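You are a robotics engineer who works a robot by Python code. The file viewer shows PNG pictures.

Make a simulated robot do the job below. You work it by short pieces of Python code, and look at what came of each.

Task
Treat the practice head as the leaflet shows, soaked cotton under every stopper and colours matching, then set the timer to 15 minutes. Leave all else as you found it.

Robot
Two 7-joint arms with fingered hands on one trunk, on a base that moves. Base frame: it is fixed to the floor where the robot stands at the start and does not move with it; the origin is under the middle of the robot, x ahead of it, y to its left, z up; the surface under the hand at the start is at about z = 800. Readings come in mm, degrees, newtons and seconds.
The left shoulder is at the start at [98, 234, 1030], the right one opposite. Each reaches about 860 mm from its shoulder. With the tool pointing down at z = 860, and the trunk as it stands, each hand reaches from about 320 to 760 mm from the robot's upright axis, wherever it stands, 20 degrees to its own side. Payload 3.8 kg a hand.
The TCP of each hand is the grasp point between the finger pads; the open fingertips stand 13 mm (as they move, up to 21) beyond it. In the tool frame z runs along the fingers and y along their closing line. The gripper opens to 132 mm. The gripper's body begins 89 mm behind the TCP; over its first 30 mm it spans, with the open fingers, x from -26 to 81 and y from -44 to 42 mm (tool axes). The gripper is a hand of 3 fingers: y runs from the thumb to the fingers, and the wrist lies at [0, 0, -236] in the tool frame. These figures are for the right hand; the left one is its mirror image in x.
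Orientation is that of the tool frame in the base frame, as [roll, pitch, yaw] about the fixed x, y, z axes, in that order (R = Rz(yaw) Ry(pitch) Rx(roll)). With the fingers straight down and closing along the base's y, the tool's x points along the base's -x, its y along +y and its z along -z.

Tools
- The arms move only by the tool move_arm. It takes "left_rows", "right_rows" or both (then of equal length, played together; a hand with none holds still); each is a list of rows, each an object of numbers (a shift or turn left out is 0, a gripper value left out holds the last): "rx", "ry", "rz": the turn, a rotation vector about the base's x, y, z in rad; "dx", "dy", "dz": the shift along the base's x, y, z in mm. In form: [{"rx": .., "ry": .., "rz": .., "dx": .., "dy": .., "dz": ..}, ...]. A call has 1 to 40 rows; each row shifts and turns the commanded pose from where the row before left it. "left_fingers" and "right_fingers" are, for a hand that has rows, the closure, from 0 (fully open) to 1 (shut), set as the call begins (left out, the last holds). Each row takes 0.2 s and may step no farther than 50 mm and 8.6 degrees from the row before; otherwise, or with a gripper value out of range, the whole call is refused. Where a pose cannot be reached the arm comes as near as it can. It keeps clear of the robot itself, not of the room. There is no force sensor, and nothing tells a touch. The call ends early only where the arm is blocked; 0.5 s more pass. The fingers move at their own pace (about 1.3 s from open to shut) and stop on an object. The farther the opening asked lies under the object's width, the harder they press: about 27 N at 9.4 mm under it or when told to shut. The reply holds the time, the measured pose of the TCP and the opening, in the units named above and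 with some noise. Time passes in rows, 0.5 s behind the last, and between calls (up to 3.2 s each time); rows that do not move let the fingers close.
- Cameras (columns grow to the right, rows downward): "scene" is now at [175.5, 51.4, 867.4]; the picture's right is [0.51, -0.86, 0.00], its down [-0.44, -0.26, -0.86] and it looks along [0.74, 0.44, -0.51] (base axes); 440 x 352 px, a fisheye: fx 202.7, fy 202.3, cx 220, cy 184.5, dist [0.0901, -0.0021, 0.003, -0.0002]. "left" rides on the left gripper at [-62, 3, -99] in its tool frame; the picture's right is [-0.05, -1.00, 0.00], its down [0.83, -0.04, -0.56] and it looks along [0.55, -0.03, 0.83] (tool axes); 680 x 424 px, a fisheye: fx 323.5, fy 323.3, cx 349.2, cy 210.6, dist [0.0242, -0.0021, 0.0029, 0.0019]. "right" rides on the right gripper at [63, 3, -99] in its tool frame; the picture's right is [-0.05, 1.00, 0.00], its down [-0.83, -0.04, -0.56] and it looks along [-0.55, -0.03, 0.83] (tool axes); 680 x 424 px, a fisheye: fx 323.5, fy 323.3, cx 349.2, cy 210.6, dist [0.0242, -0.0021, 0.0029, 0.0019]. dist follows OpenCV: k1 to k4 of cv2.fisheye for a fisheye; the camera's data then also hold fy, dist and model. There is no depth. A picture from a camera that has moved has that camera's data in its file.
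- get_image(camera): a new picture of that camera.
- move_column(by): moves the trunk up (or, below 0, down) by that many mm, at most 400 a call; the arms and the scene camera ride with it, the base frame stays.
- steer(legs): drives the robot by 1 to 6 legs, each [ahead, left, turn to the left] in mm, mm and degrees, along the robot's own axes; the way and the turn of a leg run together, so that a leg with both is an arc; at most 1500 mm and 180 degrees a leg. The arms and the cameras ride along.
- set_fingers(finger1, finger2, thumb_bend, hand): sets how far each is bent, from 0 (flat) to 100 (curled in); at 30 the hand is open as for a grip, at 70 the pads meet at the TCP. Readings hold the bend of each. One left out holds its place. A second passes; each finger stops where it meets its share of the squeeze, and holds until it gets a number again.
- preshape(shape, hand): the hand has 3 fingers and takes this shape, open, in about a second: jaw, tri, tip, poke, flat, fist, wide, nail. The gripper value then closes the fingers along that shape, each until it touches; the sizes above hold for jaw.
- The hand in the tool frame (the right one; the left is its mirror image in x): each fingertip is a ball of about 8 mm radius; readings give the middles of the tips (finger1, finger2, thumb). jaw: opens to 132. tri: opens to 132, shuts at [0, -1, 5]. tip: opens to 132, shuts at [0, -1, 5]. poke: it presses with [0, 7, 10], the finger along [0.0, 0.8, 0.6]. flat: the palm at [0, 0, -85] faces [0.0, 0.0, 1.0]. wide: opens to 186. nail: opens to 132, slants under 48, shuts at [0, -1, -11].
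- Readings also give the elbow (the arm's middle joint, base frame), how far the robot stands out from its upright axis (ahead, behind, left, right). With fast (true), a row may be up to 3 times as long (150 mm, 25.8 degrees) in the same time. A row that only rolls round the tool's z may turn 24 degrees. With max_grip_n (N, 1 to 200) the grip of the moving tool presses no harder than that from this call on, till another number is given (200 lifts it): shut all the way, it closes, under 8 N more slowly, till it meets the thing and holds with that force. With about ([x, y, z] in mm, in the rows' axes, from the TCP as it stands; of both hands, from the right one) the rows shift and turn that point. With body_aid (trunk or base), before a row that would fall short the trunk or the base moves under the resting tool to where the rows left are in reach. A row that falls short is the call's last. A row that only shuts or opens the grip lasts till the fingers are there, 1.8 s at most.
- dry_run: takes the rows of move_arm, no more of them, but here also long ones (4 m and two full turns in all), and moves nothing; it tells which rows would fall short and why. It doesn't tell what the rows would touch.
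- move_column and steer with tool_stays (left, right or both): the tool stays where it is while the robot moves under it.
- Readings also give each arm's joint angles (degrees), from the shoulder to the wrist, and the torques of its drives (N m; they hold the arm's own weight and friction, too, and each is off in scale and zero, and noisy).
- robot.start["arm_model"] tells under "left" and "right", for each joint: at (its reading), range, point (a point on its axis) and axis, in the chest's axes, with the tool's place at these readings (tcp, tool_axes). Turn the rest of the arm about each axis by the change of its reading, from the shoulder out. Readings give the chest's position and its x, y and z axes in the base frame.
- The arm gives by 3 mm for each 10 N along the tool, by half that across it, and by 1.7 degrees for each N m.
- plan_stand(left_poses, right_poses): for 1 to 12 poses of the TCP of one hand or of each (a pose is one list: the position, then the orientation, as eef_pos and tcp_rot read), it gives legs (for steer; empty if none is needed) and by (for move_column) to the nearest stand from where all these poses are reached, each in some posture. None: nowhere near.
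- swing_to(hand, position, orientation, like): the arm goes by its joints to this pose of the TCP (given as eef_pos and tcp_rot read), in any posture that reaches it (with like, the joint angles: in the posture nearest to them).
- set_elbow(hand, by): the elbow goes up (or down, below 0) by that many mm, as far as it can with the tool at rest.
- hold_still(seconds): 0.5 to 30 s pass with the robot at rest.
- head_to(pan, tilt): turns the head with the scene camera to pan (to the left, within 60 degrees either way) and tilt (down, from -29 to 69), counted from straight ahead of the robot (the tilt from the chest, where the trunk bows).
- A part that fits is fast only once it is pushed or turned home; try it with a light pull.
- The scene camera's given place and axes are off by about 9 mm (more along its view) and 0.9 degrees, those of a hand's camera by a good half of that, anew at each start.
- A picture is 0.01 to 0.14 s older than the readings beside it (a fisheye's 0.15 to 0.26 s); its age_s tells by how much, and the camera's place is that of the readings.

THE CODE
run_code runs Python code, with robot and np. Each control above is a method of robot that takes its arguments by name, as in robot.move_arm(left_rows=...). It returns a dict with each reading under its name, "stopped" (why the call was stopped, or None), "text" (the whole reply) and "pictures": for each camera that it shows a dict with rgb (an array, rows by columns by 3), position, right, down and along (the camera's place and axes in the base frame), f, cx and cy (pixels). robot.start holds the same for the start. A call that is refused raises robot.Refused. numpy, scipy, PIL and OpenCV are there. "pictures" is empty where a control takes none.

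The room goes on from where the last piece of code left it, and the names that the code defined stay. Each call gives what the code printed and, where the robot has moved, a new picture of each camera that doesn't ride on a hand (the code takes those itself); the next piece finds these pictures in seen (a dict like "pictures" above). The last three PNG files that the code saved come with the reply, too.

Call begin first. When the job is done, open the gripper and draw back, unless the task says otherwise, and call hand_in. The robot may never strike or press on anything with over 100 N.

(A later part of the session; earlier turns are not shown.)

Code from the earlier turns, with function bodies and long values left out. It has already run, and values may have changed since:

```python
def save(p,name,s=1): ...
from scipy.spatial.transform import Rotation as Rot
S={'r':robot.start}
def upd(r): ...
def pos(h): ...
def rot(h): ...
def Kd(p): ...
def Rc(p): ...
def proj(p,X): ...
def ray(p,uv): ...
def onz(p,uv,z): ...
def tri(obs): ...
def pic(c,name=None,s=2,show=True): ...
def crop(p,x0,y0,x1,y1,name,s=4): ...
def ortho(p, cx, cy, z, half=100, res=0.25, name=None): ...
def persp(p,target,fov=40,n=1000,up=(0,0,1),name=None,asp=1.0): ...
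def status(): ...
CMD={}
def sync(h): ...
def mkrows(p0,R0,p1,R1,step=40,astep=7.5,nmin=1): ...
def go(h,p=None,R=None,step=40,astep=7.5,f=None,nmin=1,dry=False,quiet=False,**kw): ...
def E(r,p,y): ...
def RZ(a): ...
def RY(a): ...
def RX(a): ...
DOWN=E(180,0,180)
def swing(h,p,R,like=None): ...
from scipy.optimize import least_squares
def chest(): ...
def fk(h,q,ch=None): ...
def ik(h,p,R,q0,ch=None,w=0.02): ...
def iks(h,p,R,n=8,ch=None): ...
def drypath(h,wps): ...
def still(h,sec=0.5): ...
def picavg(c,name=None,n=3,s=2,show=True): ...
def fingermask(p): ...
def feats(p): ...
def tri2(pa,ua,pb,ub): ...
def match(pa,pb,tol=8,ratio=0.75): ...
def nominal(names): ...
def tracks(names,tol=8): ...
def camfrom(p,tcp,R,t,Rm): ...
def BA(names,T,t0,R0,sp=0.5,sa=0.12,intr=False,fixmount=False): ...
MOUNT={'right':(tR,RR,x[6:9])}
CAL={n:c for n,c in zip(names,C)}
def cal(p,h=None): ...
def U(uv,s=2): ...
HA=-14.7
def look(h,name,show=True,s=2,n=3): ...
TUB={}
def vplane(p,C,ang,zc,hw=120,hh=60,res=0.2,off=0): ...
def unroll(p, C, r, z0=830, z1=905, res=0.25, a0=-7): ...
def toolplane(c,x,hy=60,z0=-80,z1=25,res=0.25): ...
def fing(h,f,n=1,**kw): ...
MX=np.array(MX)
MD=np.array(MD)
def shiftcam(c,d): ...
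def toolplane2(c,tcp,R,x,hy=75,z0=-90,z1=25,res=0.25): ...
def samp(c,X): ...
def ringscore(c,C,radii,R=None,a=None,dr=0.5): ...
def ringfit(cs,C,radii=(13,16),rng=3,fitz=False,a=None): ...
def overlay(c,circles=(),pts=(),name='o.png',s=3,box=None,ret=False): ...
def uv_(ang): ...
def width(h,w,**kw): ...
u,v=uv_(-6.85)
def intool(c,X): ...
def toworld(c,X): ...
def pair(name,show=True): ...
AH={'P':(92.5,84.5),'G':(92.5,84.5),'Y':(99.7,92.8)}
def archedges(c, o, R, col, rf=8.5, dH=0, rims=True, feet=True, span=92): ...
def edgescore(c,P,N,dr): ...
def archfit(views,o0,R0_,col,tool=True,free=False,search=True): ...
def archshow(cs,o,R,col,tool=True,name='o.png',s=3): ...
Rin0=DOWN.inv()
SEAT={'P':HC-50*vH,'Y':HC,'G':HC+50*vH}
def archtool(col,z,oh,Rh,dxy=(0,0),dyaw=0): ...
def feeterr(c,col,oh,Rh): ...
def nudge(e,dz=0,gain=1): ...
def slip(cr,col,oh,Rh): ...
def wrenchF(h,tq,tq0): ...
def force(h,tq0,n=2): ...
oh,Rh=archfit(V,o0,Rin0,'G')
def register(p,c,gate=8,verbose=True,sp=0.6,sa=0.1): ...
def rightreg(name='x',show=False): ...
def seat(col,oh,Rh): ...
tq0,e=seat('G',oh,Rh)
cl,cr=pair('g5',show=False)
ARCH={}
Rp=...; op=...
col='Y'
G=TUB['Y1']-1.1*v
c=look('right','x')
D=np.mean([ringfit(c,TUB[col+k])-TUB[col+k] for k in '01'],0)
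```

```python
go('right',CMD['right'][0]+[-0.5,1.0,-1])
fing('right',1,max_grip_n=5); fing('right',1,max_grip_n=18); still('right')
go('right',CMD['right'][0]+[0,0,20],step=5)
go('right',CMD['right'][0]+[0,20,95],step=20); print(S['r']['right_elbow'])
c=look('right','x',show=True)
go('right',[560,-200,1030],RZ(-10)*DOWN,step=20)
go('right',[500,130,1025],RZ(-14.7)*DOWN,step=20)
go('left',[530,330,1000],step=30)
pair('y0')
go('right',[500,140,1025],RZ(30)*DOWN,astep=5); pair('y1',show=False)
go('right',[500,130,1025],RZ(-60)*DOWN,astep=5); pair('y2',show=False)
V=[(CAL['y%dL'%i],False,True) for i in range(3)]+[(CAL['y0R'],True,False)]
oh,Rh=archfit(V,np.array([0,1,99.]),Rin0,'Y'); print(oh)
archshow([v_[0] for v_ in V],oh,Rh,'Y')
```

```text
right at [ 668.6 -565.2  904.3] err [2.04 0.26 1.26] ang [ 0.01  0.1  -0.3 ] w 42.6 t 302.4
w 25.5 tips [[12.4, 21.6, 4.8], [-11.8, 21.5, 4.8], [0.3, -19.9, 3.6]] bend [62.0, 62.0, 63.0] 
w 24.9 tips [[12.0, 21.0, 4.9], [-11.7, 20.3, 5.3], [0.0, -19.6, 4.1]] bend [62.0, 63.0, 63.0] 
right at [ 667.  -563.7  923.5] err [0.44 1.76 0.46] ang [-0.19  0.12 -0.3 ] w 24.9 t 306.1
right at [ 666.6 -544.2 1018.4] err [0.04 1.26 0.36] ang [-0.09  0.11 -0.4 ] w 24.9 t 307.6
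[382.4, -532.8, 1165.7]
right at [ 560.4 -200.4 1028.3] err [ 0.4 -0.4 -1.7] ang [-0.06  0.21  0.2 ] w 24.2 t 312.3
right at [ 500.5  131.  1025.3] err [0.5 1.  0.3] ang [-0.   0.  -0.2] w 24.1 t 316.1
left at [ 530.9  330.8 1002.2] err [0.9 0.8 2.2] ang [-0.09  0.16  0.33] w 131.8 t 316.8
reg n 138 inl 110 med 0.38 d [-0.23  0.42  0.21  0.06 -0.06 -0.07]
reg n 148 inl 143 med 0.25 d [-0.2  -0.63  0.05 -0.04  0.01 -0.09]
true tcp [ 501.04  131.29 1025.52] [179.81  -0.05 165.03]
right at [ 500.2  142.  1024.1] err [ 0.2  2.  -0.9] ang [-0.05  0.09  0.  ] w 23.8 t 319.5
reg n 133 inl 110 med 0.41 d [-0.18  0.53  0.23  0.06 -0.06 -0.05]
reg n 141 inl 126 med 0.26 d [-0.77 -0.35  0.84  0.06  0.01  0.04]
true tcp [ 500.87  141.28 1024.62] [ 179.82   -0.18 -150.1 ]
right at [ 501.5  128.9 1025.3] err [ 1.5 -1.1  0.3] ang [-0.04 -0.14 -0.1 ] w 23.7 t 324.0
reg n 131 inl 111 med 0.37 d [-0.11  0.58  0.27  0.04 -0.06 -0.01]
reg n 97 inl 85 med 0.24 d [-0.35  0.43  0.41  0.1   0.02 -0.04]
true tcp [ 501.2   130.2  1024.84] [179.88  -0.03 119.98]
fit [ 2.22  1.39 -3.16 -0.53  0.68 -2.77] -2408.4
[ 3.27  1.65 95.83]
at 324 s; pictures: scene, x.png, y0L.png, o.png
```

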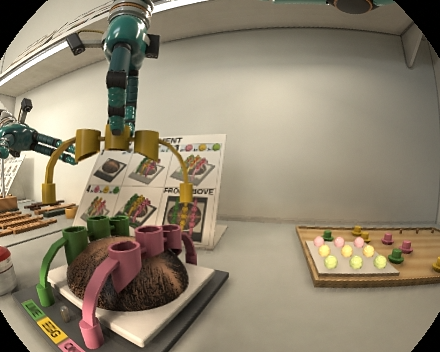

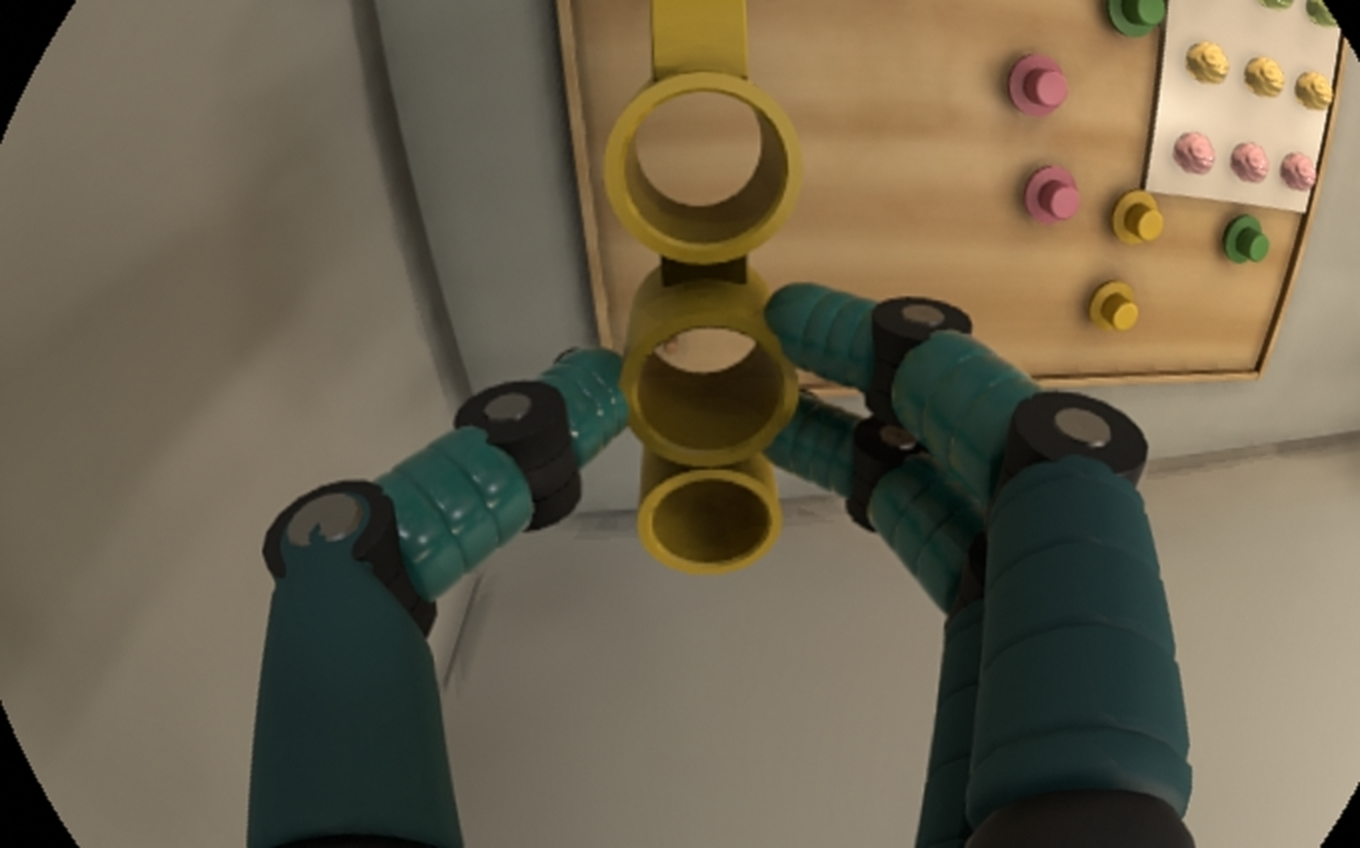

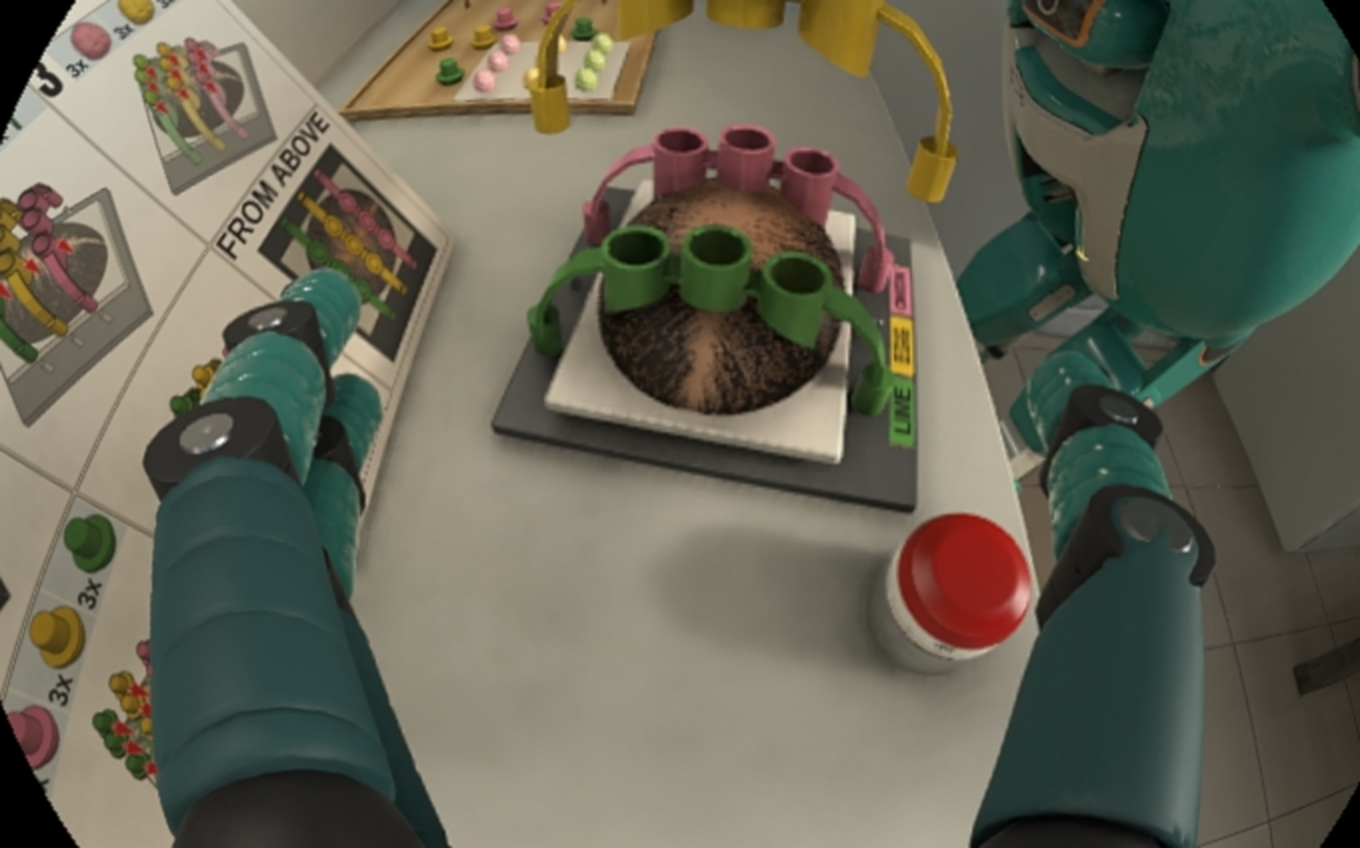

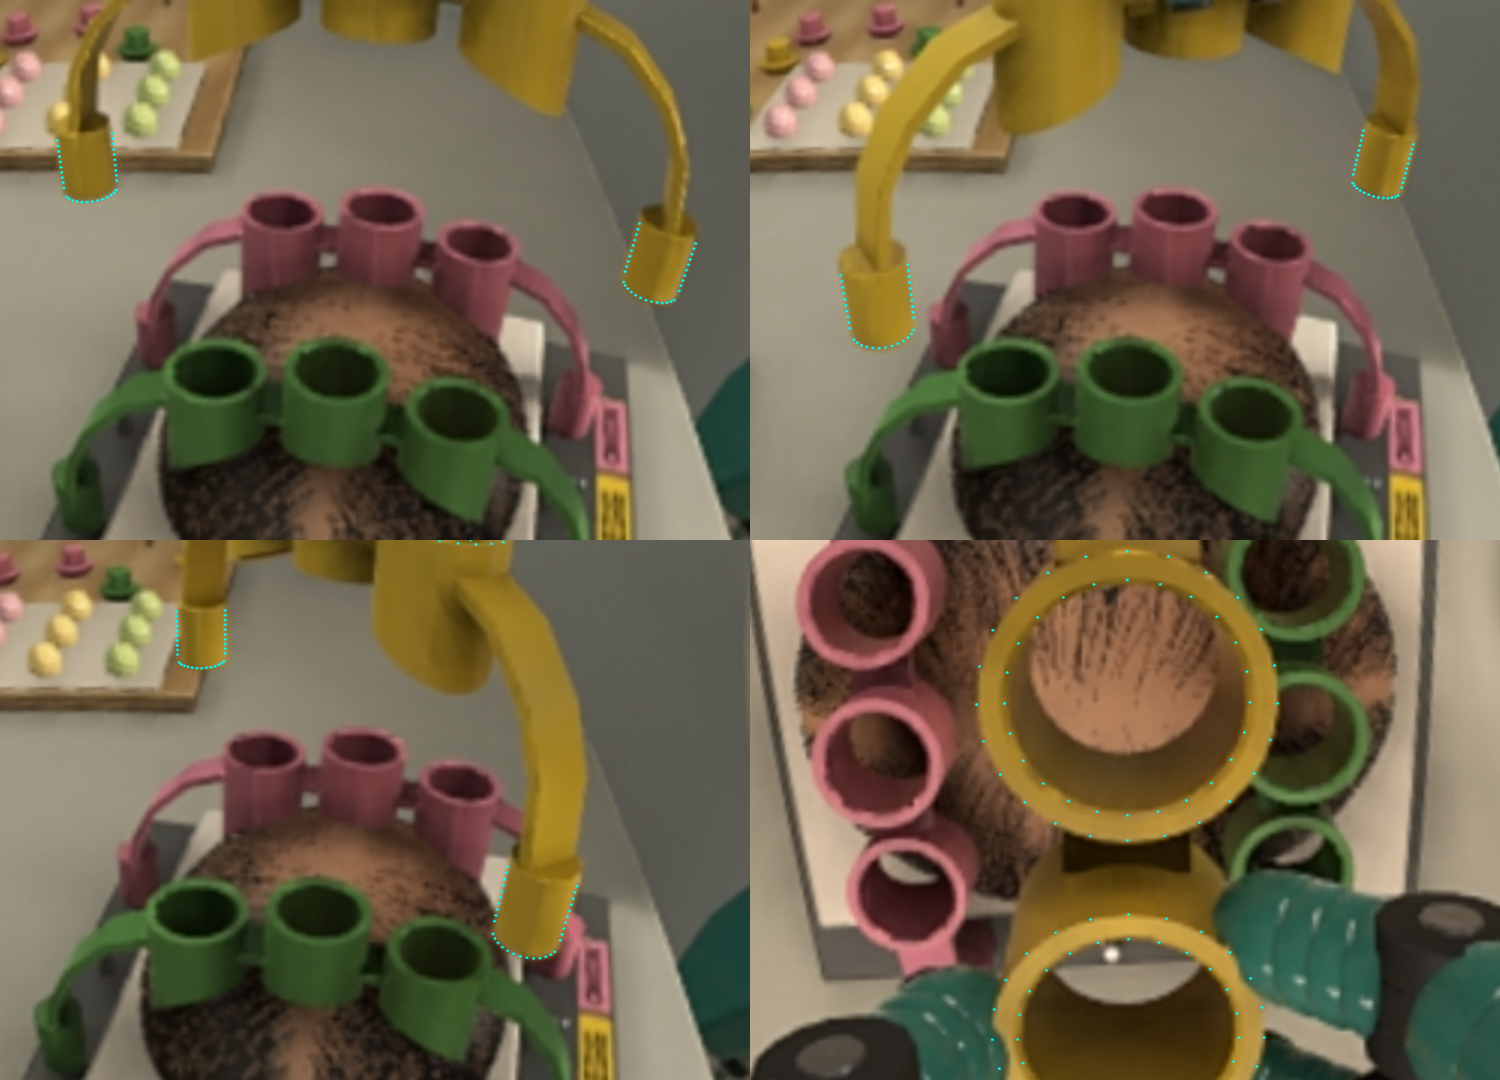

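```python
P,R=archtool('Y',925,oh,Rh); go('right',P,R,astep=5)
P,R=archtool('Y',840,oh,Rh); go('right',P,R,step=12)
cl,cr=pair('y3'); e=feeterr(cr,'Y',oh,Rh); slip(cr,'Y',oh,Rh); slip(CAL['y2R'],'Y',oh,Rh); slip(CAL['y0R'],'Y',oh,Rh)
o2,R2=archfit([(cl,False,True),(cr,True,False)],oh,Rh,'Y',search=False); feeterr(cr,'Y',o2,R2)
archshow([cl,cr],oh,Rh,'Y')
```

```text
right at [ 497.1  125.8 1020.5] err [ 0.87  1.41 -0.35] ang [ 0.25 -0.25 -0.26] w 23.7 t 326.7
right at [496.  123.9 936.1] err [-0.23 -0.49  0.25] ang [-0.07  0.13 -0.07] w 23.7 t 328.7
reg n 127 inl 107 med 0.36 d [-0.16  0.43  0.09  0.09 -0.05 -0.07]
reg n 171 inl 160 med 0.23 d [ 0.22  0.39  0.14  0.01 -0.04  0.  ]
true tcp [496.46 124.01 936.25] [179.58   0.66 168.02]
feet err (along, across, z): near [  0.26  -0.36 840.47] far [  0.26  -0.5  840.33]
rings in tool [ 40.1   4.7   2.2   2.5 -35.6   0.4] w 23.7 tq [18.15, 4.77, 5.88, -0.54, -0.13, -0.1, 0.04]
rings in tool [ 40.1   4.4   1.9   2.6 -35.7   0.6] w 23.7 tq [18.15, 4.77, 5.88, -0.54, -0.13, -0.1, 0.04]
rings in tool [ 40.2   4.4   2.    2.4 -35.9   0.6] w 23.7 tq [18.15, 4.77, 5.88, -0.54, -0.13, -0.1, 0.04]
fit [-0.11 -0.02  0.51 -0.44  0.06 -0.56] -1531.4
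feet err (along, across, z): near [  0.29  -0.12 840.06] far [  0.28  -2.08 839.74]
at 329 s; pictures: scene, y3L.png, o.png
```

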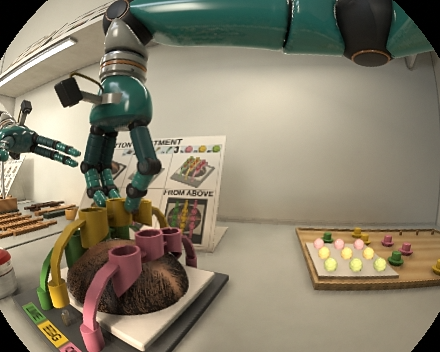

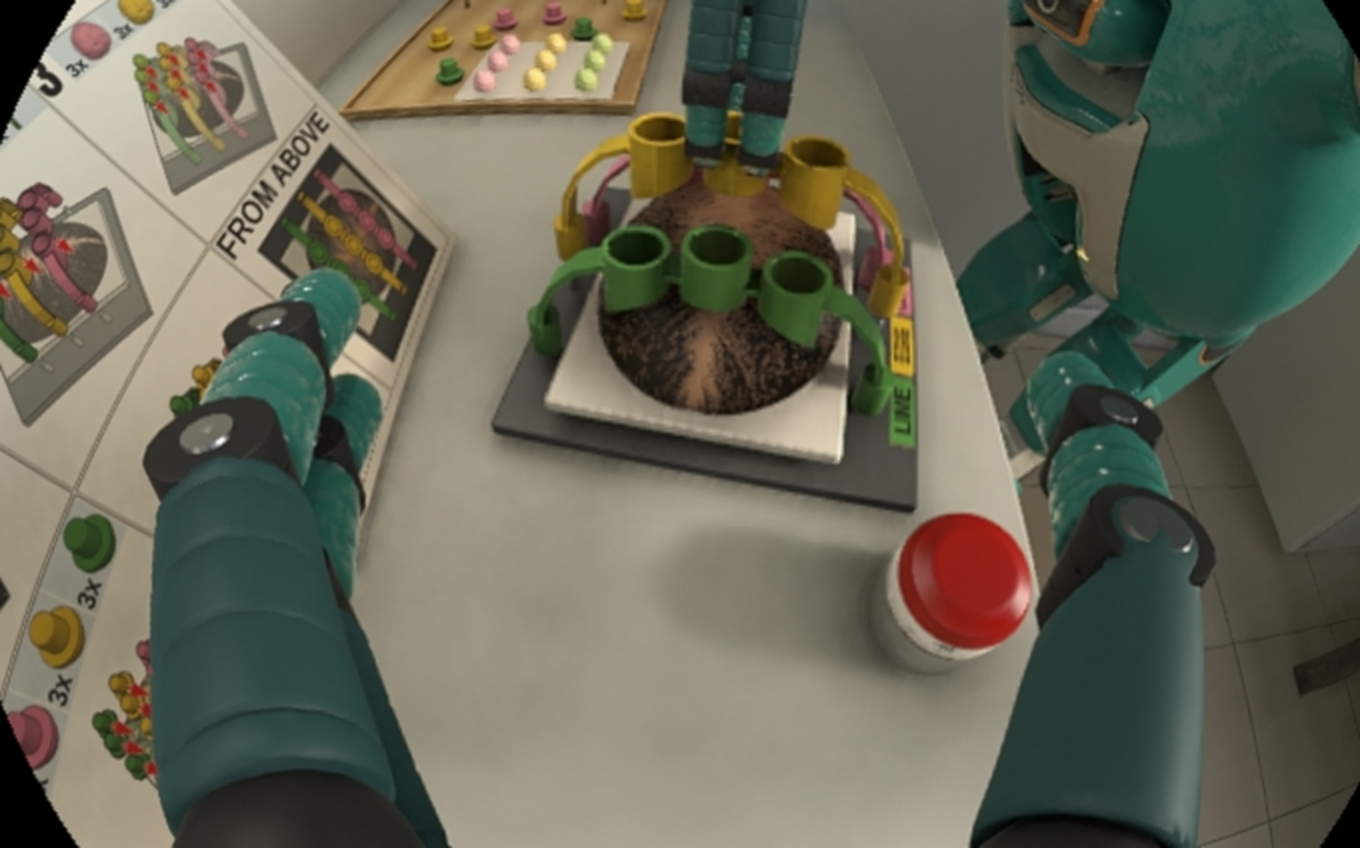

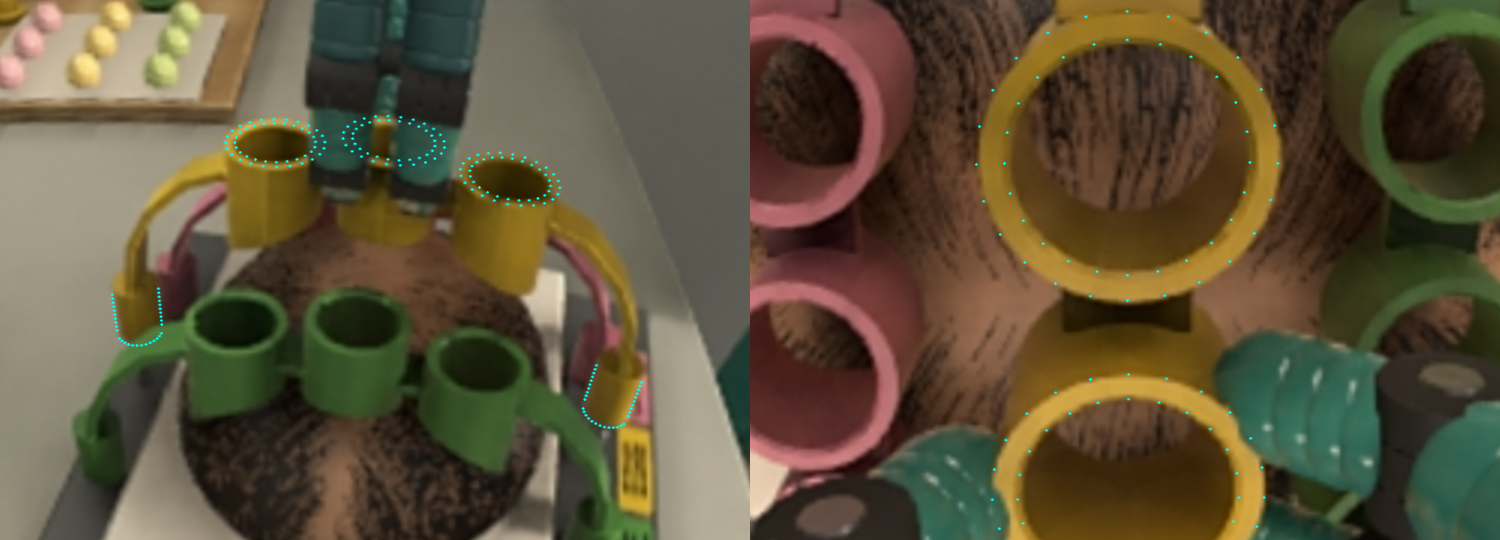

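```python
Rh=Rh*RZ(-0.42)
tq0,e=seat('Y',oh,Rh)
cl,cr=pair('y4',show=False); archshow([cl,cr],oh,Rh,'Y'); save(cr,'r.png',2)
```

```text
feet err (along, across, z): near [  0.47   0.27 840.56] far [  0.46  -1.3  840.47]
right at [496.3 125.4 931.8] err [ 0.33  0.52 -0.05] ang [-0.1   0.03  0.04] w 23.7 t 330.3
feet err (along, across, z): near [  0.03   0.58 836.52] far [  0.03   0.48 836.59]
right at [496.2 123.8 929.1] err [ 0.36 -0.68  1.25] ang [-0.1   0.03  0.02] w 23.7 t 331.5
feet err (along, across, z): near [  0.62  -0.69 832.56] far [  0.62  -0.79 832.37]
right at [496.5 122.8 925.3] err [ 0.66 -1.68 -0.05] ang [-0.1   0.03  0.02] w 23.7 t 332.6
F [-0.18  0.45  0.14]
right at [495.9 123.8 922.4] err [ 0.06 -0.68 -0.45] ang [-0.1   0.03  0.02] w 23.7 t 334.5
F [0.24 0.23 0.11]
right at [496.9 124.8 921.3] err [1.06 0.32 0.95] ang [-0.1   0.03  0.02] w 23.7 t 336.0
F [ 0.06 -0.01  0.47]
right at [496.5 123.6 917.6] err [ 0.66 -0.88 -0.25] ang [-0.1   0.03  0.02] w 23.7 t 337.9
F [0.39 0.03 0.22]
right at [496.9 125.  915.4] err [1.06 0.52 0.05] ang [-0.1   0.03  0.02] w 23.6 t 339.6
F [ 0.42  0.38 -0.03]
right at [496.5 123.9 913.5] err [ 0.66 -0.58  0.65] ang [-0.1   0.03  0.02] w 22.7 t 341.3
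F [0.33 0.   0.56]
feet err (along, across, z): near [  0.54  -0.9  817.69] far [  0.54  -0.84 817.72]
rings in tool [ 40.1   4.6   2.2   2.2 -35.4  -0. ] w 22.7 tq [18.23, 4.63, 5.8, -0.4, -0.07, -0.1, 0.1]
reg n 124 inl 102 med 0.35 d [-0.19  0.46  0.1   0.08 -0.05 -0.07]
reg n 153 inl 142 med 0.25 d [ 0.15  0.25  0.13  0.02 -0.02 -0.03]
true tcp [496.57 123.5  913.59] [179.56   0.72 168.51]
at 343 s; pictures: scene, o.png, r.png
```

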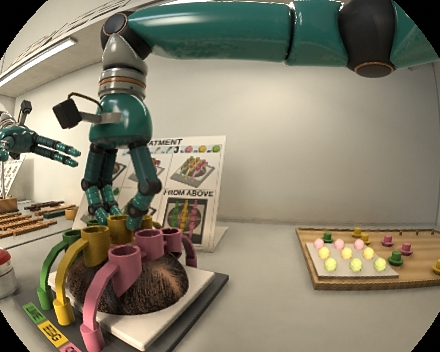

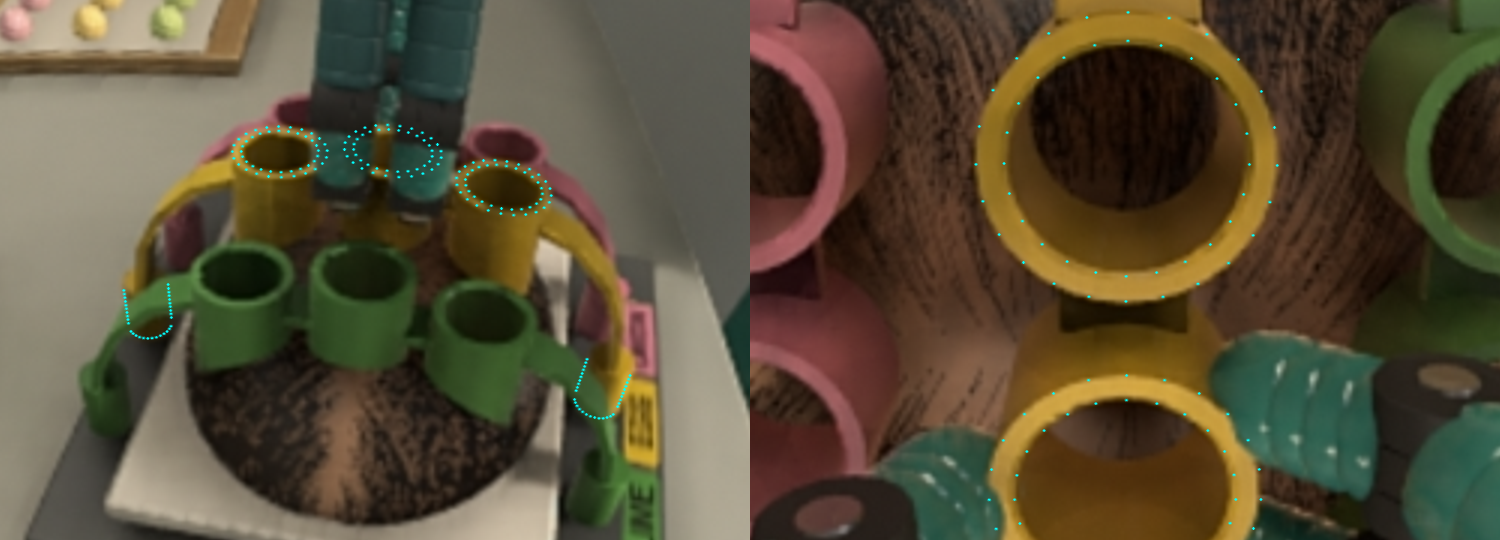

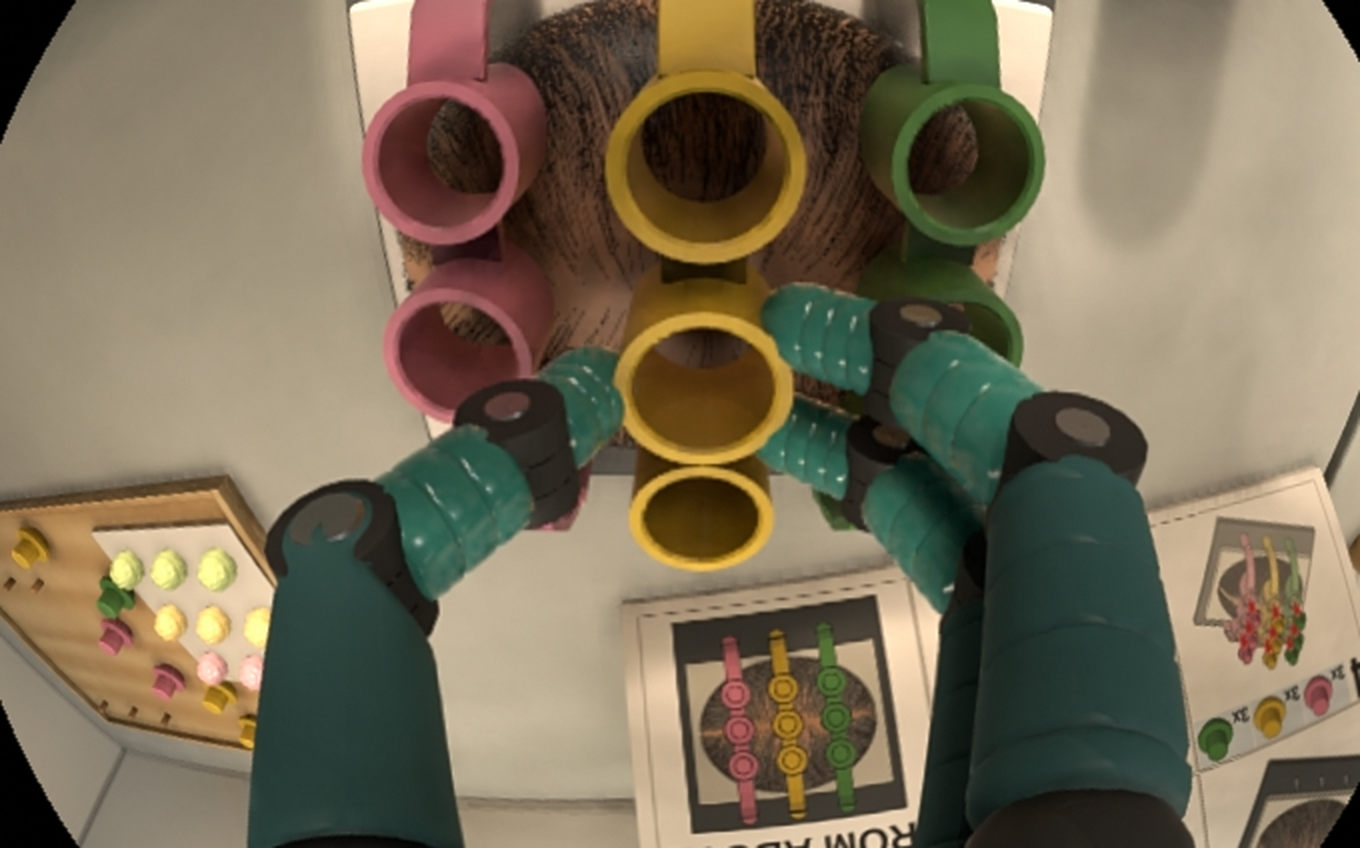

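```python
for i in range(6):
    go('right',CMD['right'][0]+[0,0,-2],step=1); F=force('right',tq0); print(F)
    if F[2]>7: break
cr=rightreg(); e=feeterr(cr,'Y',oh,Rh)
go('right',CMD['right'][0]+[0,0,2.5],step=2)
width('right',30); still('right'); print(S['r']['right_gripper_width'])
go('right',CMD['right'][0]+[0,0,10],step=2.5)
go('right',CMD['right'][0]+[0,0,22],step=10)
go('right',[490,127,975],RZ(HA)*DOWN,step=20,f=0.3)
cl,cr=pair('y5',show=True); save(cr,'r.png',2)
for col in 'PGY':
    op,Rp=archfit([(cl,True,col=='G'),(cr,True,False)],SEAT[col]+[0,0,812],RZ(HA),col,tool=False,search=False); print(op,op-SEAT[col],Rp.as_euler('xyz',degrees=True)); ARCH[col]=(op,Rp)
archshow([cl,cr],op,Rp,'Y',tool=False)
```

```text
right at [496.5 124.4 910.9] err [ 0.66 -0.08  0.05] ang [-0.1   0.03  0.02] w 22.7 t 344.2
[-0.27  0.53 -0.38]
right at [497.1 124.7 910.6] err [1.26 0.22 1.75] ang [-0.1   0.03  0.02] w 22.7 t 345.6
[-0.03 -0.03  1.51]
right at [496.7 123.7 908.8] err [ 0.86 -0.78  1.95] ang [0.   0.01 0.02] w 23.1 t 347.2
[-0.52  0.3   3.57]
right at [496.9 124.1 908.6] err [ 1.06 -0.38  3.75] ang [0.   0.01 0.12] w 23.1 t 348.8
[-1.07  0.66  4.54]
right at [496.9 124.2 908.3] err [ 1.06 -0.28  5.45] ang [-0.02 -0.09  0.02] w 23.2 t 350.3
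[ 0.33 -0.37  8.61]
feet err (along, across, z): near [  0.2    0.3  812.58] far [  0.2    0.27 812.75]
right at [496.3 125.3 908.5] err [0.46 0.82 3.15] ang [-0.02 -0.09  0.02] w 23.2 t 352.7
w 28.0 tips [[11.5, 23.3, 3.7], [-12.0, 20.5, 5.3], [-0.2, -22.4, 3.4]] bend [61.0, 62.0, 62.0] 
29.8
right at [497.4 124.2 914.4] err [ 1.56 -0.28 -0.95] ang [-0.1   0.03  0.12] w 30.3 t 355.0
right at [496.3 124.6 937.6] err [0.46 0.12 0.25] ang [0.   0.01 0.12] w 30.2 t 355.9
right at [492.1 126.8 975. ] err [ 2.1 -0.2  0. ] ang [ 0.19 -0.05  0.1 ] w 86.7 t 356.8
reg n 131 inl 113 med 0.39 d [-0.14  0.53  0.15  0.06 -0.06 -0.05]
reg n 173 inl 166 med 0.25 d [-0.43 -0.2   0.04  0.04  0.02 -0.03]
true tcp [490.85 126.85 975.32] [179.74   0.01 165.35]
fit [ 0.71 -0.37 -0.12  0.76 -0.23  0.06] -2128.0
[483.34  79.51 811.88] [  1.33   0.63 811.88] [  0.76  -0.23 -14.64]
fit [ 0.61 -0.45  0.01 -0.12 -0.04 -0.14] -2289.5
[508.01 174.97 812.01] [  0.62  -0.64 812.01] [ -0.12  -0.04 -14.84]
fit [ 0.79  0.02  0.66 -0.2  -0.01 -0.27] -2511.5
[495.42 126.98 812.66] [  0.72  -0.27 812.66] [ -0.2   -0.01 -14.97]
at 357 s; pictures: scene, y5L.png, r.png, o.png
```

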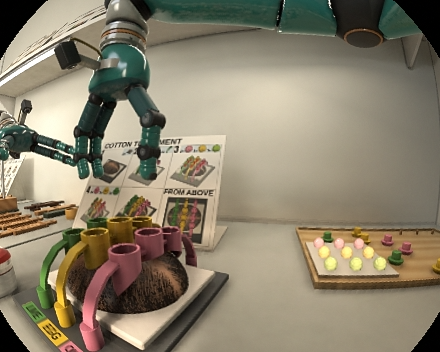

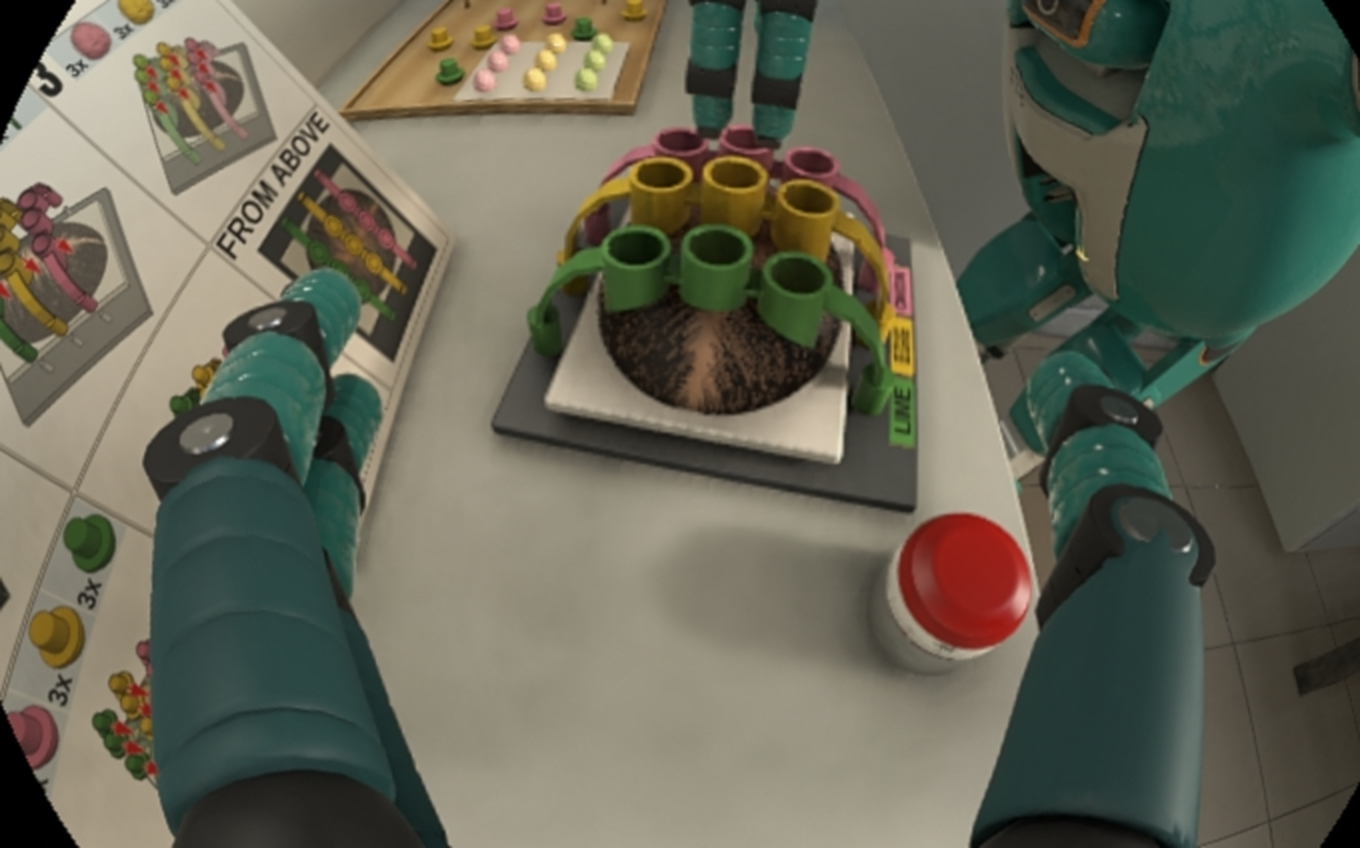

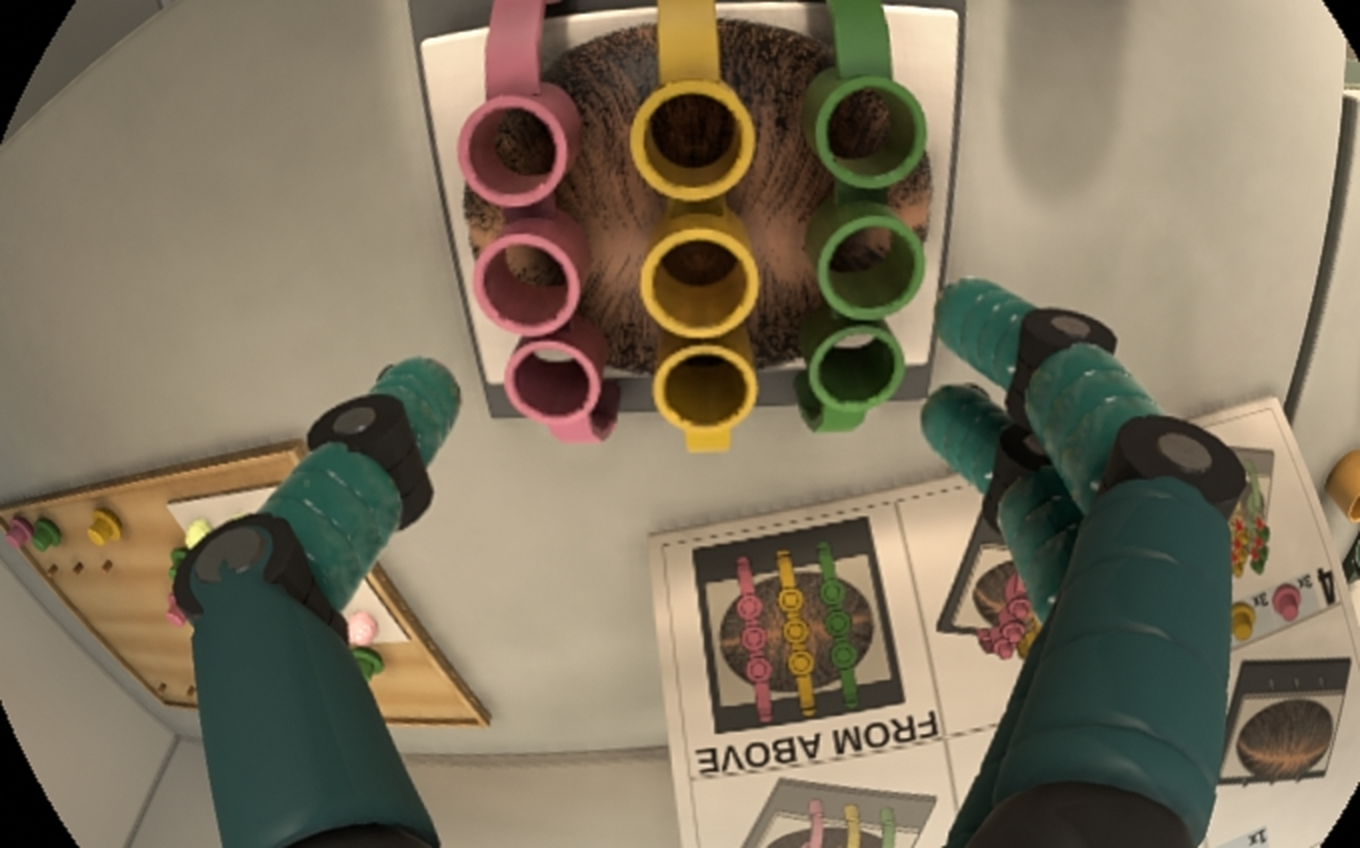

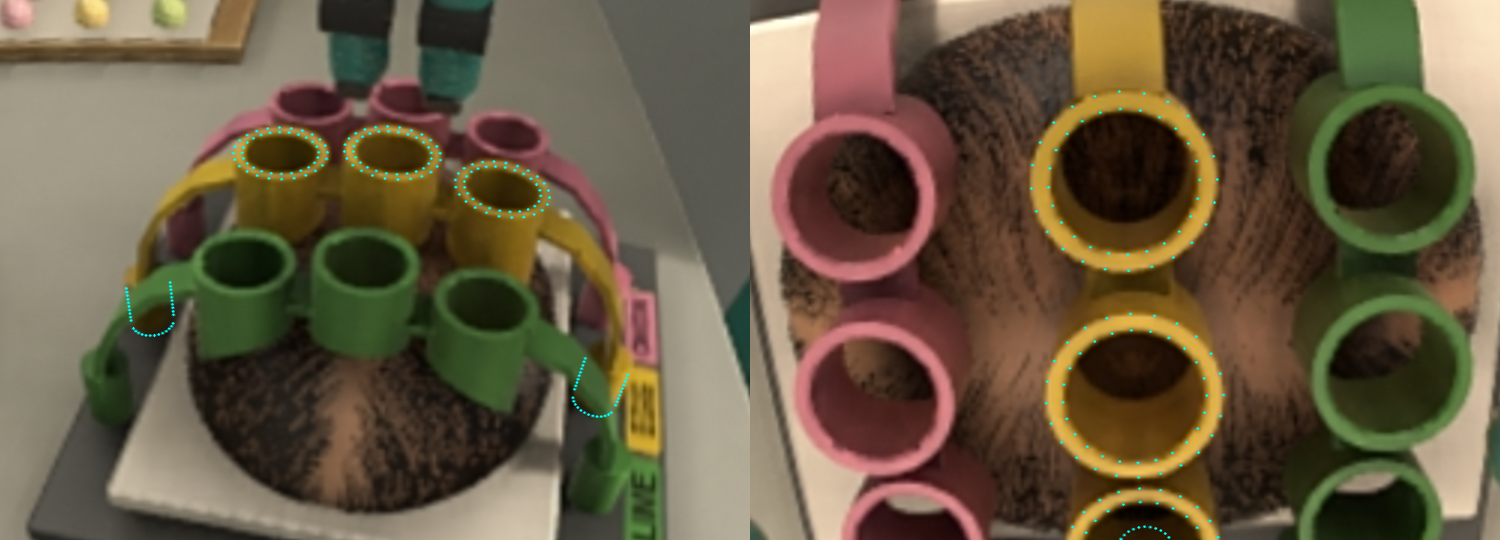

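```python
vs=[CAL['y5R']]
go('left',[540,380,1000],step=30)
for P,R in [([520,70,965],RZ(HA+30)*RY(10)*DOWN),([500,170,965],RZ(HA-30)*RY(5)*DOWN),([470,127,960],RZ(HA)*RY(-12)*DOWN)]:
    go('right',P,R); vs.append(rightreg())
RIM={}
for col in 'PYG':
    op,Rp=ARCH[col]
    for i,(x,z) in enumerate(((-38,AH[col][1]),(0,AH[col][0]),(38,AH[col][1]))):
        X=op+Rp.apply([x,0,z-1]); RIM[col+str(i)]=ringfit(vs,X,radii=(12.8,15.8),fitz=True,rng=0.75); print(col,i,RIM[col+str(i)],RIM[col+str(i)]-X)
overlay(vs[-1],[(RIM[k],r) for k in RIM for r in (12.8,15.8)],s=4,box=(200,0,500,260))
```

```text
left at [ 532.6  336.6 1002.3] err [ -7.4 -43.4   2.3] ang [-0.19  0.13  0.42] w 131.8 t 357.8
right at [522.7  69.3 965.1] err [ 2.7 -0.7  0.1] ang [0.14 0.25 0.16] w 89.4 t 359.2
right at [501.2 169.4 964.9] err [ 1.2 -0.6 -0.1] ang [ 0.07 -0.21 -0.12] w 89.6 t 362.2
right at [470.8 125.3 961.3] err [ 0.8 -1.7  1.3] ang [-0.09  0.02  0.18] w 89.6 t 364.0
P 0 [445.61  88.3  895.38] [-0.36  0.16  0.16]
P 1 [482.39  78.6  903.39] [-0.29  0.16  0.01]
P 2 [519.08  68.98 895.44] [-0.41  0.05 -0.1 ]
Y 0 [458.46 137.09 904.29] [-0.32 -0.02 -0.17]
Y 1 [495.08 127.33 911.15] [-0.42  0.01 -0.21]
Y 2 [531.83 117.5  904.19] [-0.37  0.02 -0.27]
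G 0 [470.88 184.89 895.69] [-0.38  0.    0.21]
G 1 [507.47 175.22 903.82] [-0.53  0.04  0.31]
G 2 [544.37 165.45 895.56] [-0.36  0.02  0.03]
at 365 s; pictures: scene, o.png
```

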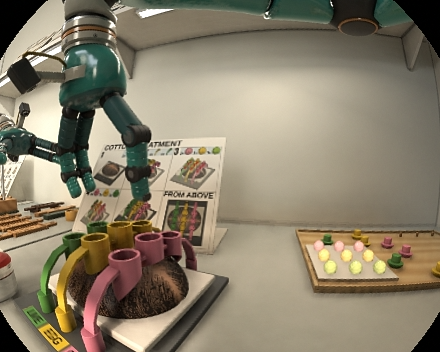

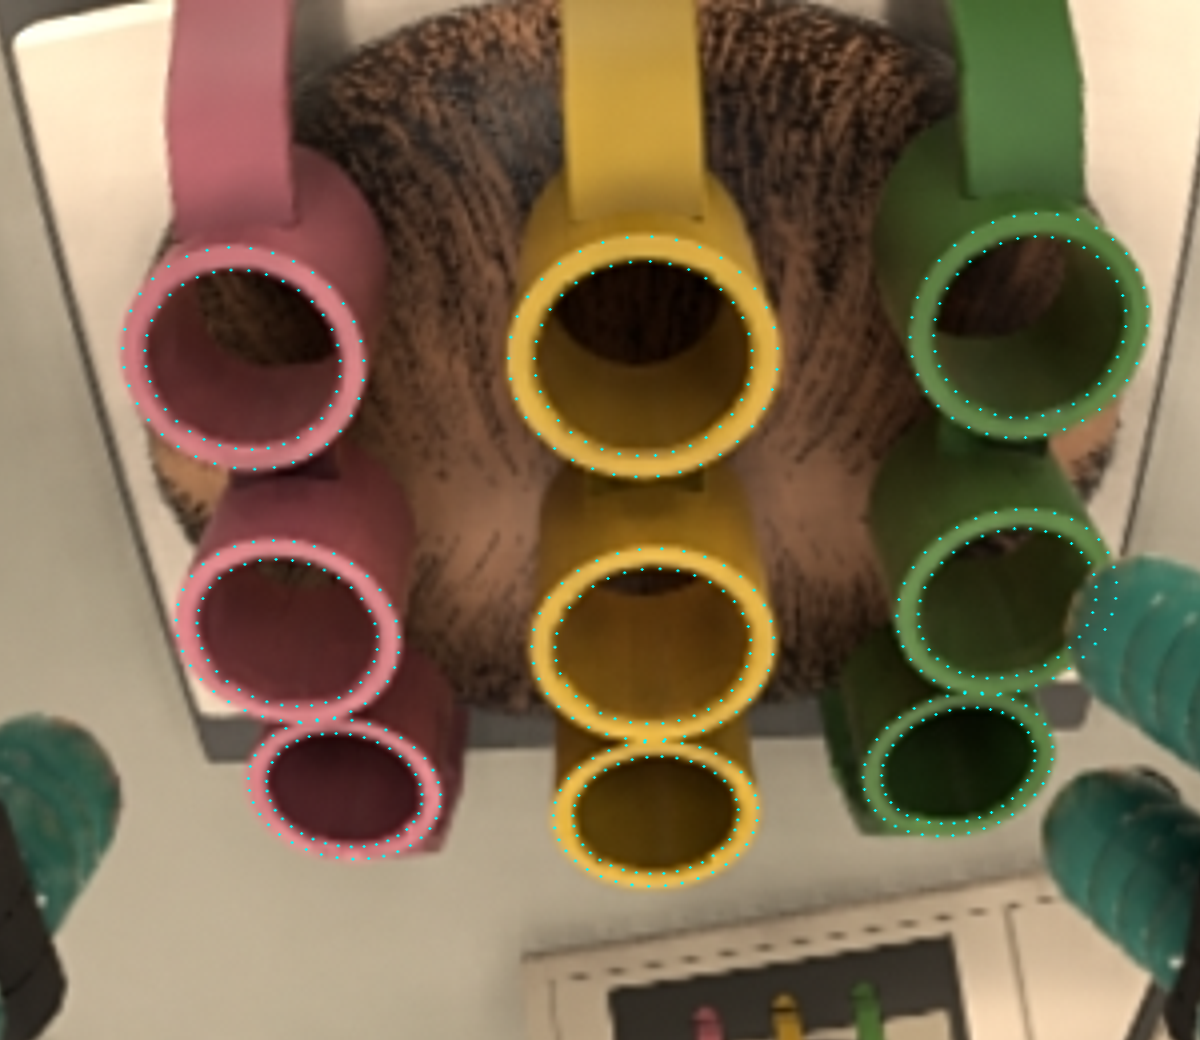

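```python
go('left',CMD['left'][0],dry=True) if False else None
sync('left'); r=go('left',[540,380,1000],dry=True); status()
_go=go
def go(h,p=None,R=None,**kw):
    r=_go(h,p,R,**kw)
    if not kw.get('dry') and np.linalg.norm(pos(h)-CMD[h][0])>12:
        print('SHORT:',r['text'][:300]); sync(h); raise RuntimeError('short')
    return r
go('right',[500,60,985],RZ(HA)*DOWN)
go('right',[650,-225,930],RZ(-7)*RY(8)*DOWN,f=0.2); a=look('right','k0')
go('right',[700,-320,920],RZ(-60)*RY(5)*DOWN); b=look('right','k1')
go('right',[660,-250,920],RZ(60)*RY(5)*DOWN); c=look('right','k2')
```

```text
left hand would fall short: row 1 (row 1: joint 6, 7 at its end (1 is at the shoulder); short by 48.0 mm and 0.0 degrees; no clear posture reaches the last pose from here; it does with the base 100.0 mm ahead and 0.0 to the left; it does with the tool turned by [10.0, -5.0, 10.0] degrees about the base axes; with body_aid the robot looks for a place from which the rows are in reach)
left fingertips at the last pose, as now bent (base frame): [[614.0, 368.0, 1008.0], [614.0, 377.0, 986.0], [465.0, 385.0, 997.0]]
left [531.0, 334.8, 1001.9] [-179.8, 68.2, 85.7] w 131.8 jaw q [71.8, 66.9, -14.1, 53.2, -47.5, 115.3, -172.8]
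right [470.8, 125.5, 961.4] [-179.8, 11.9, 165.4] w 89.6 jaw q [130.4, 17.0, -74.5, 83.4, 93.3, -96.8, 27.1]
clock 364.5 stopped None base [62.5, -73.8, 8.2] trunk [-390.0, 92.0]
right at [499.2  58.3 985.4] err [-0.8 -1.7  0.4] ang [0.15 0.17 0.1 ] w 89.6 t 365.4
right at [ 651.2 -226.   929.9] err [ 1.2 -1.  -0.1] ang [ 0.31  0.06 -0.04] w 104.6 t 367.6
right at [ 701.6 -320.7  922.2] err [ 1.6 -0.7  2.2] ang [-0.14  0.04  0.01] w 104.6 t 370.2
right at [ 661.3 -250.3  920.7] err [ 1.3 -0.3  0.7] ang [ 0.04 -0.14 -0.19] w 104.6 t 374.5
at 375 s; pictures: scene, k0.png, k1.png, k2.png
```

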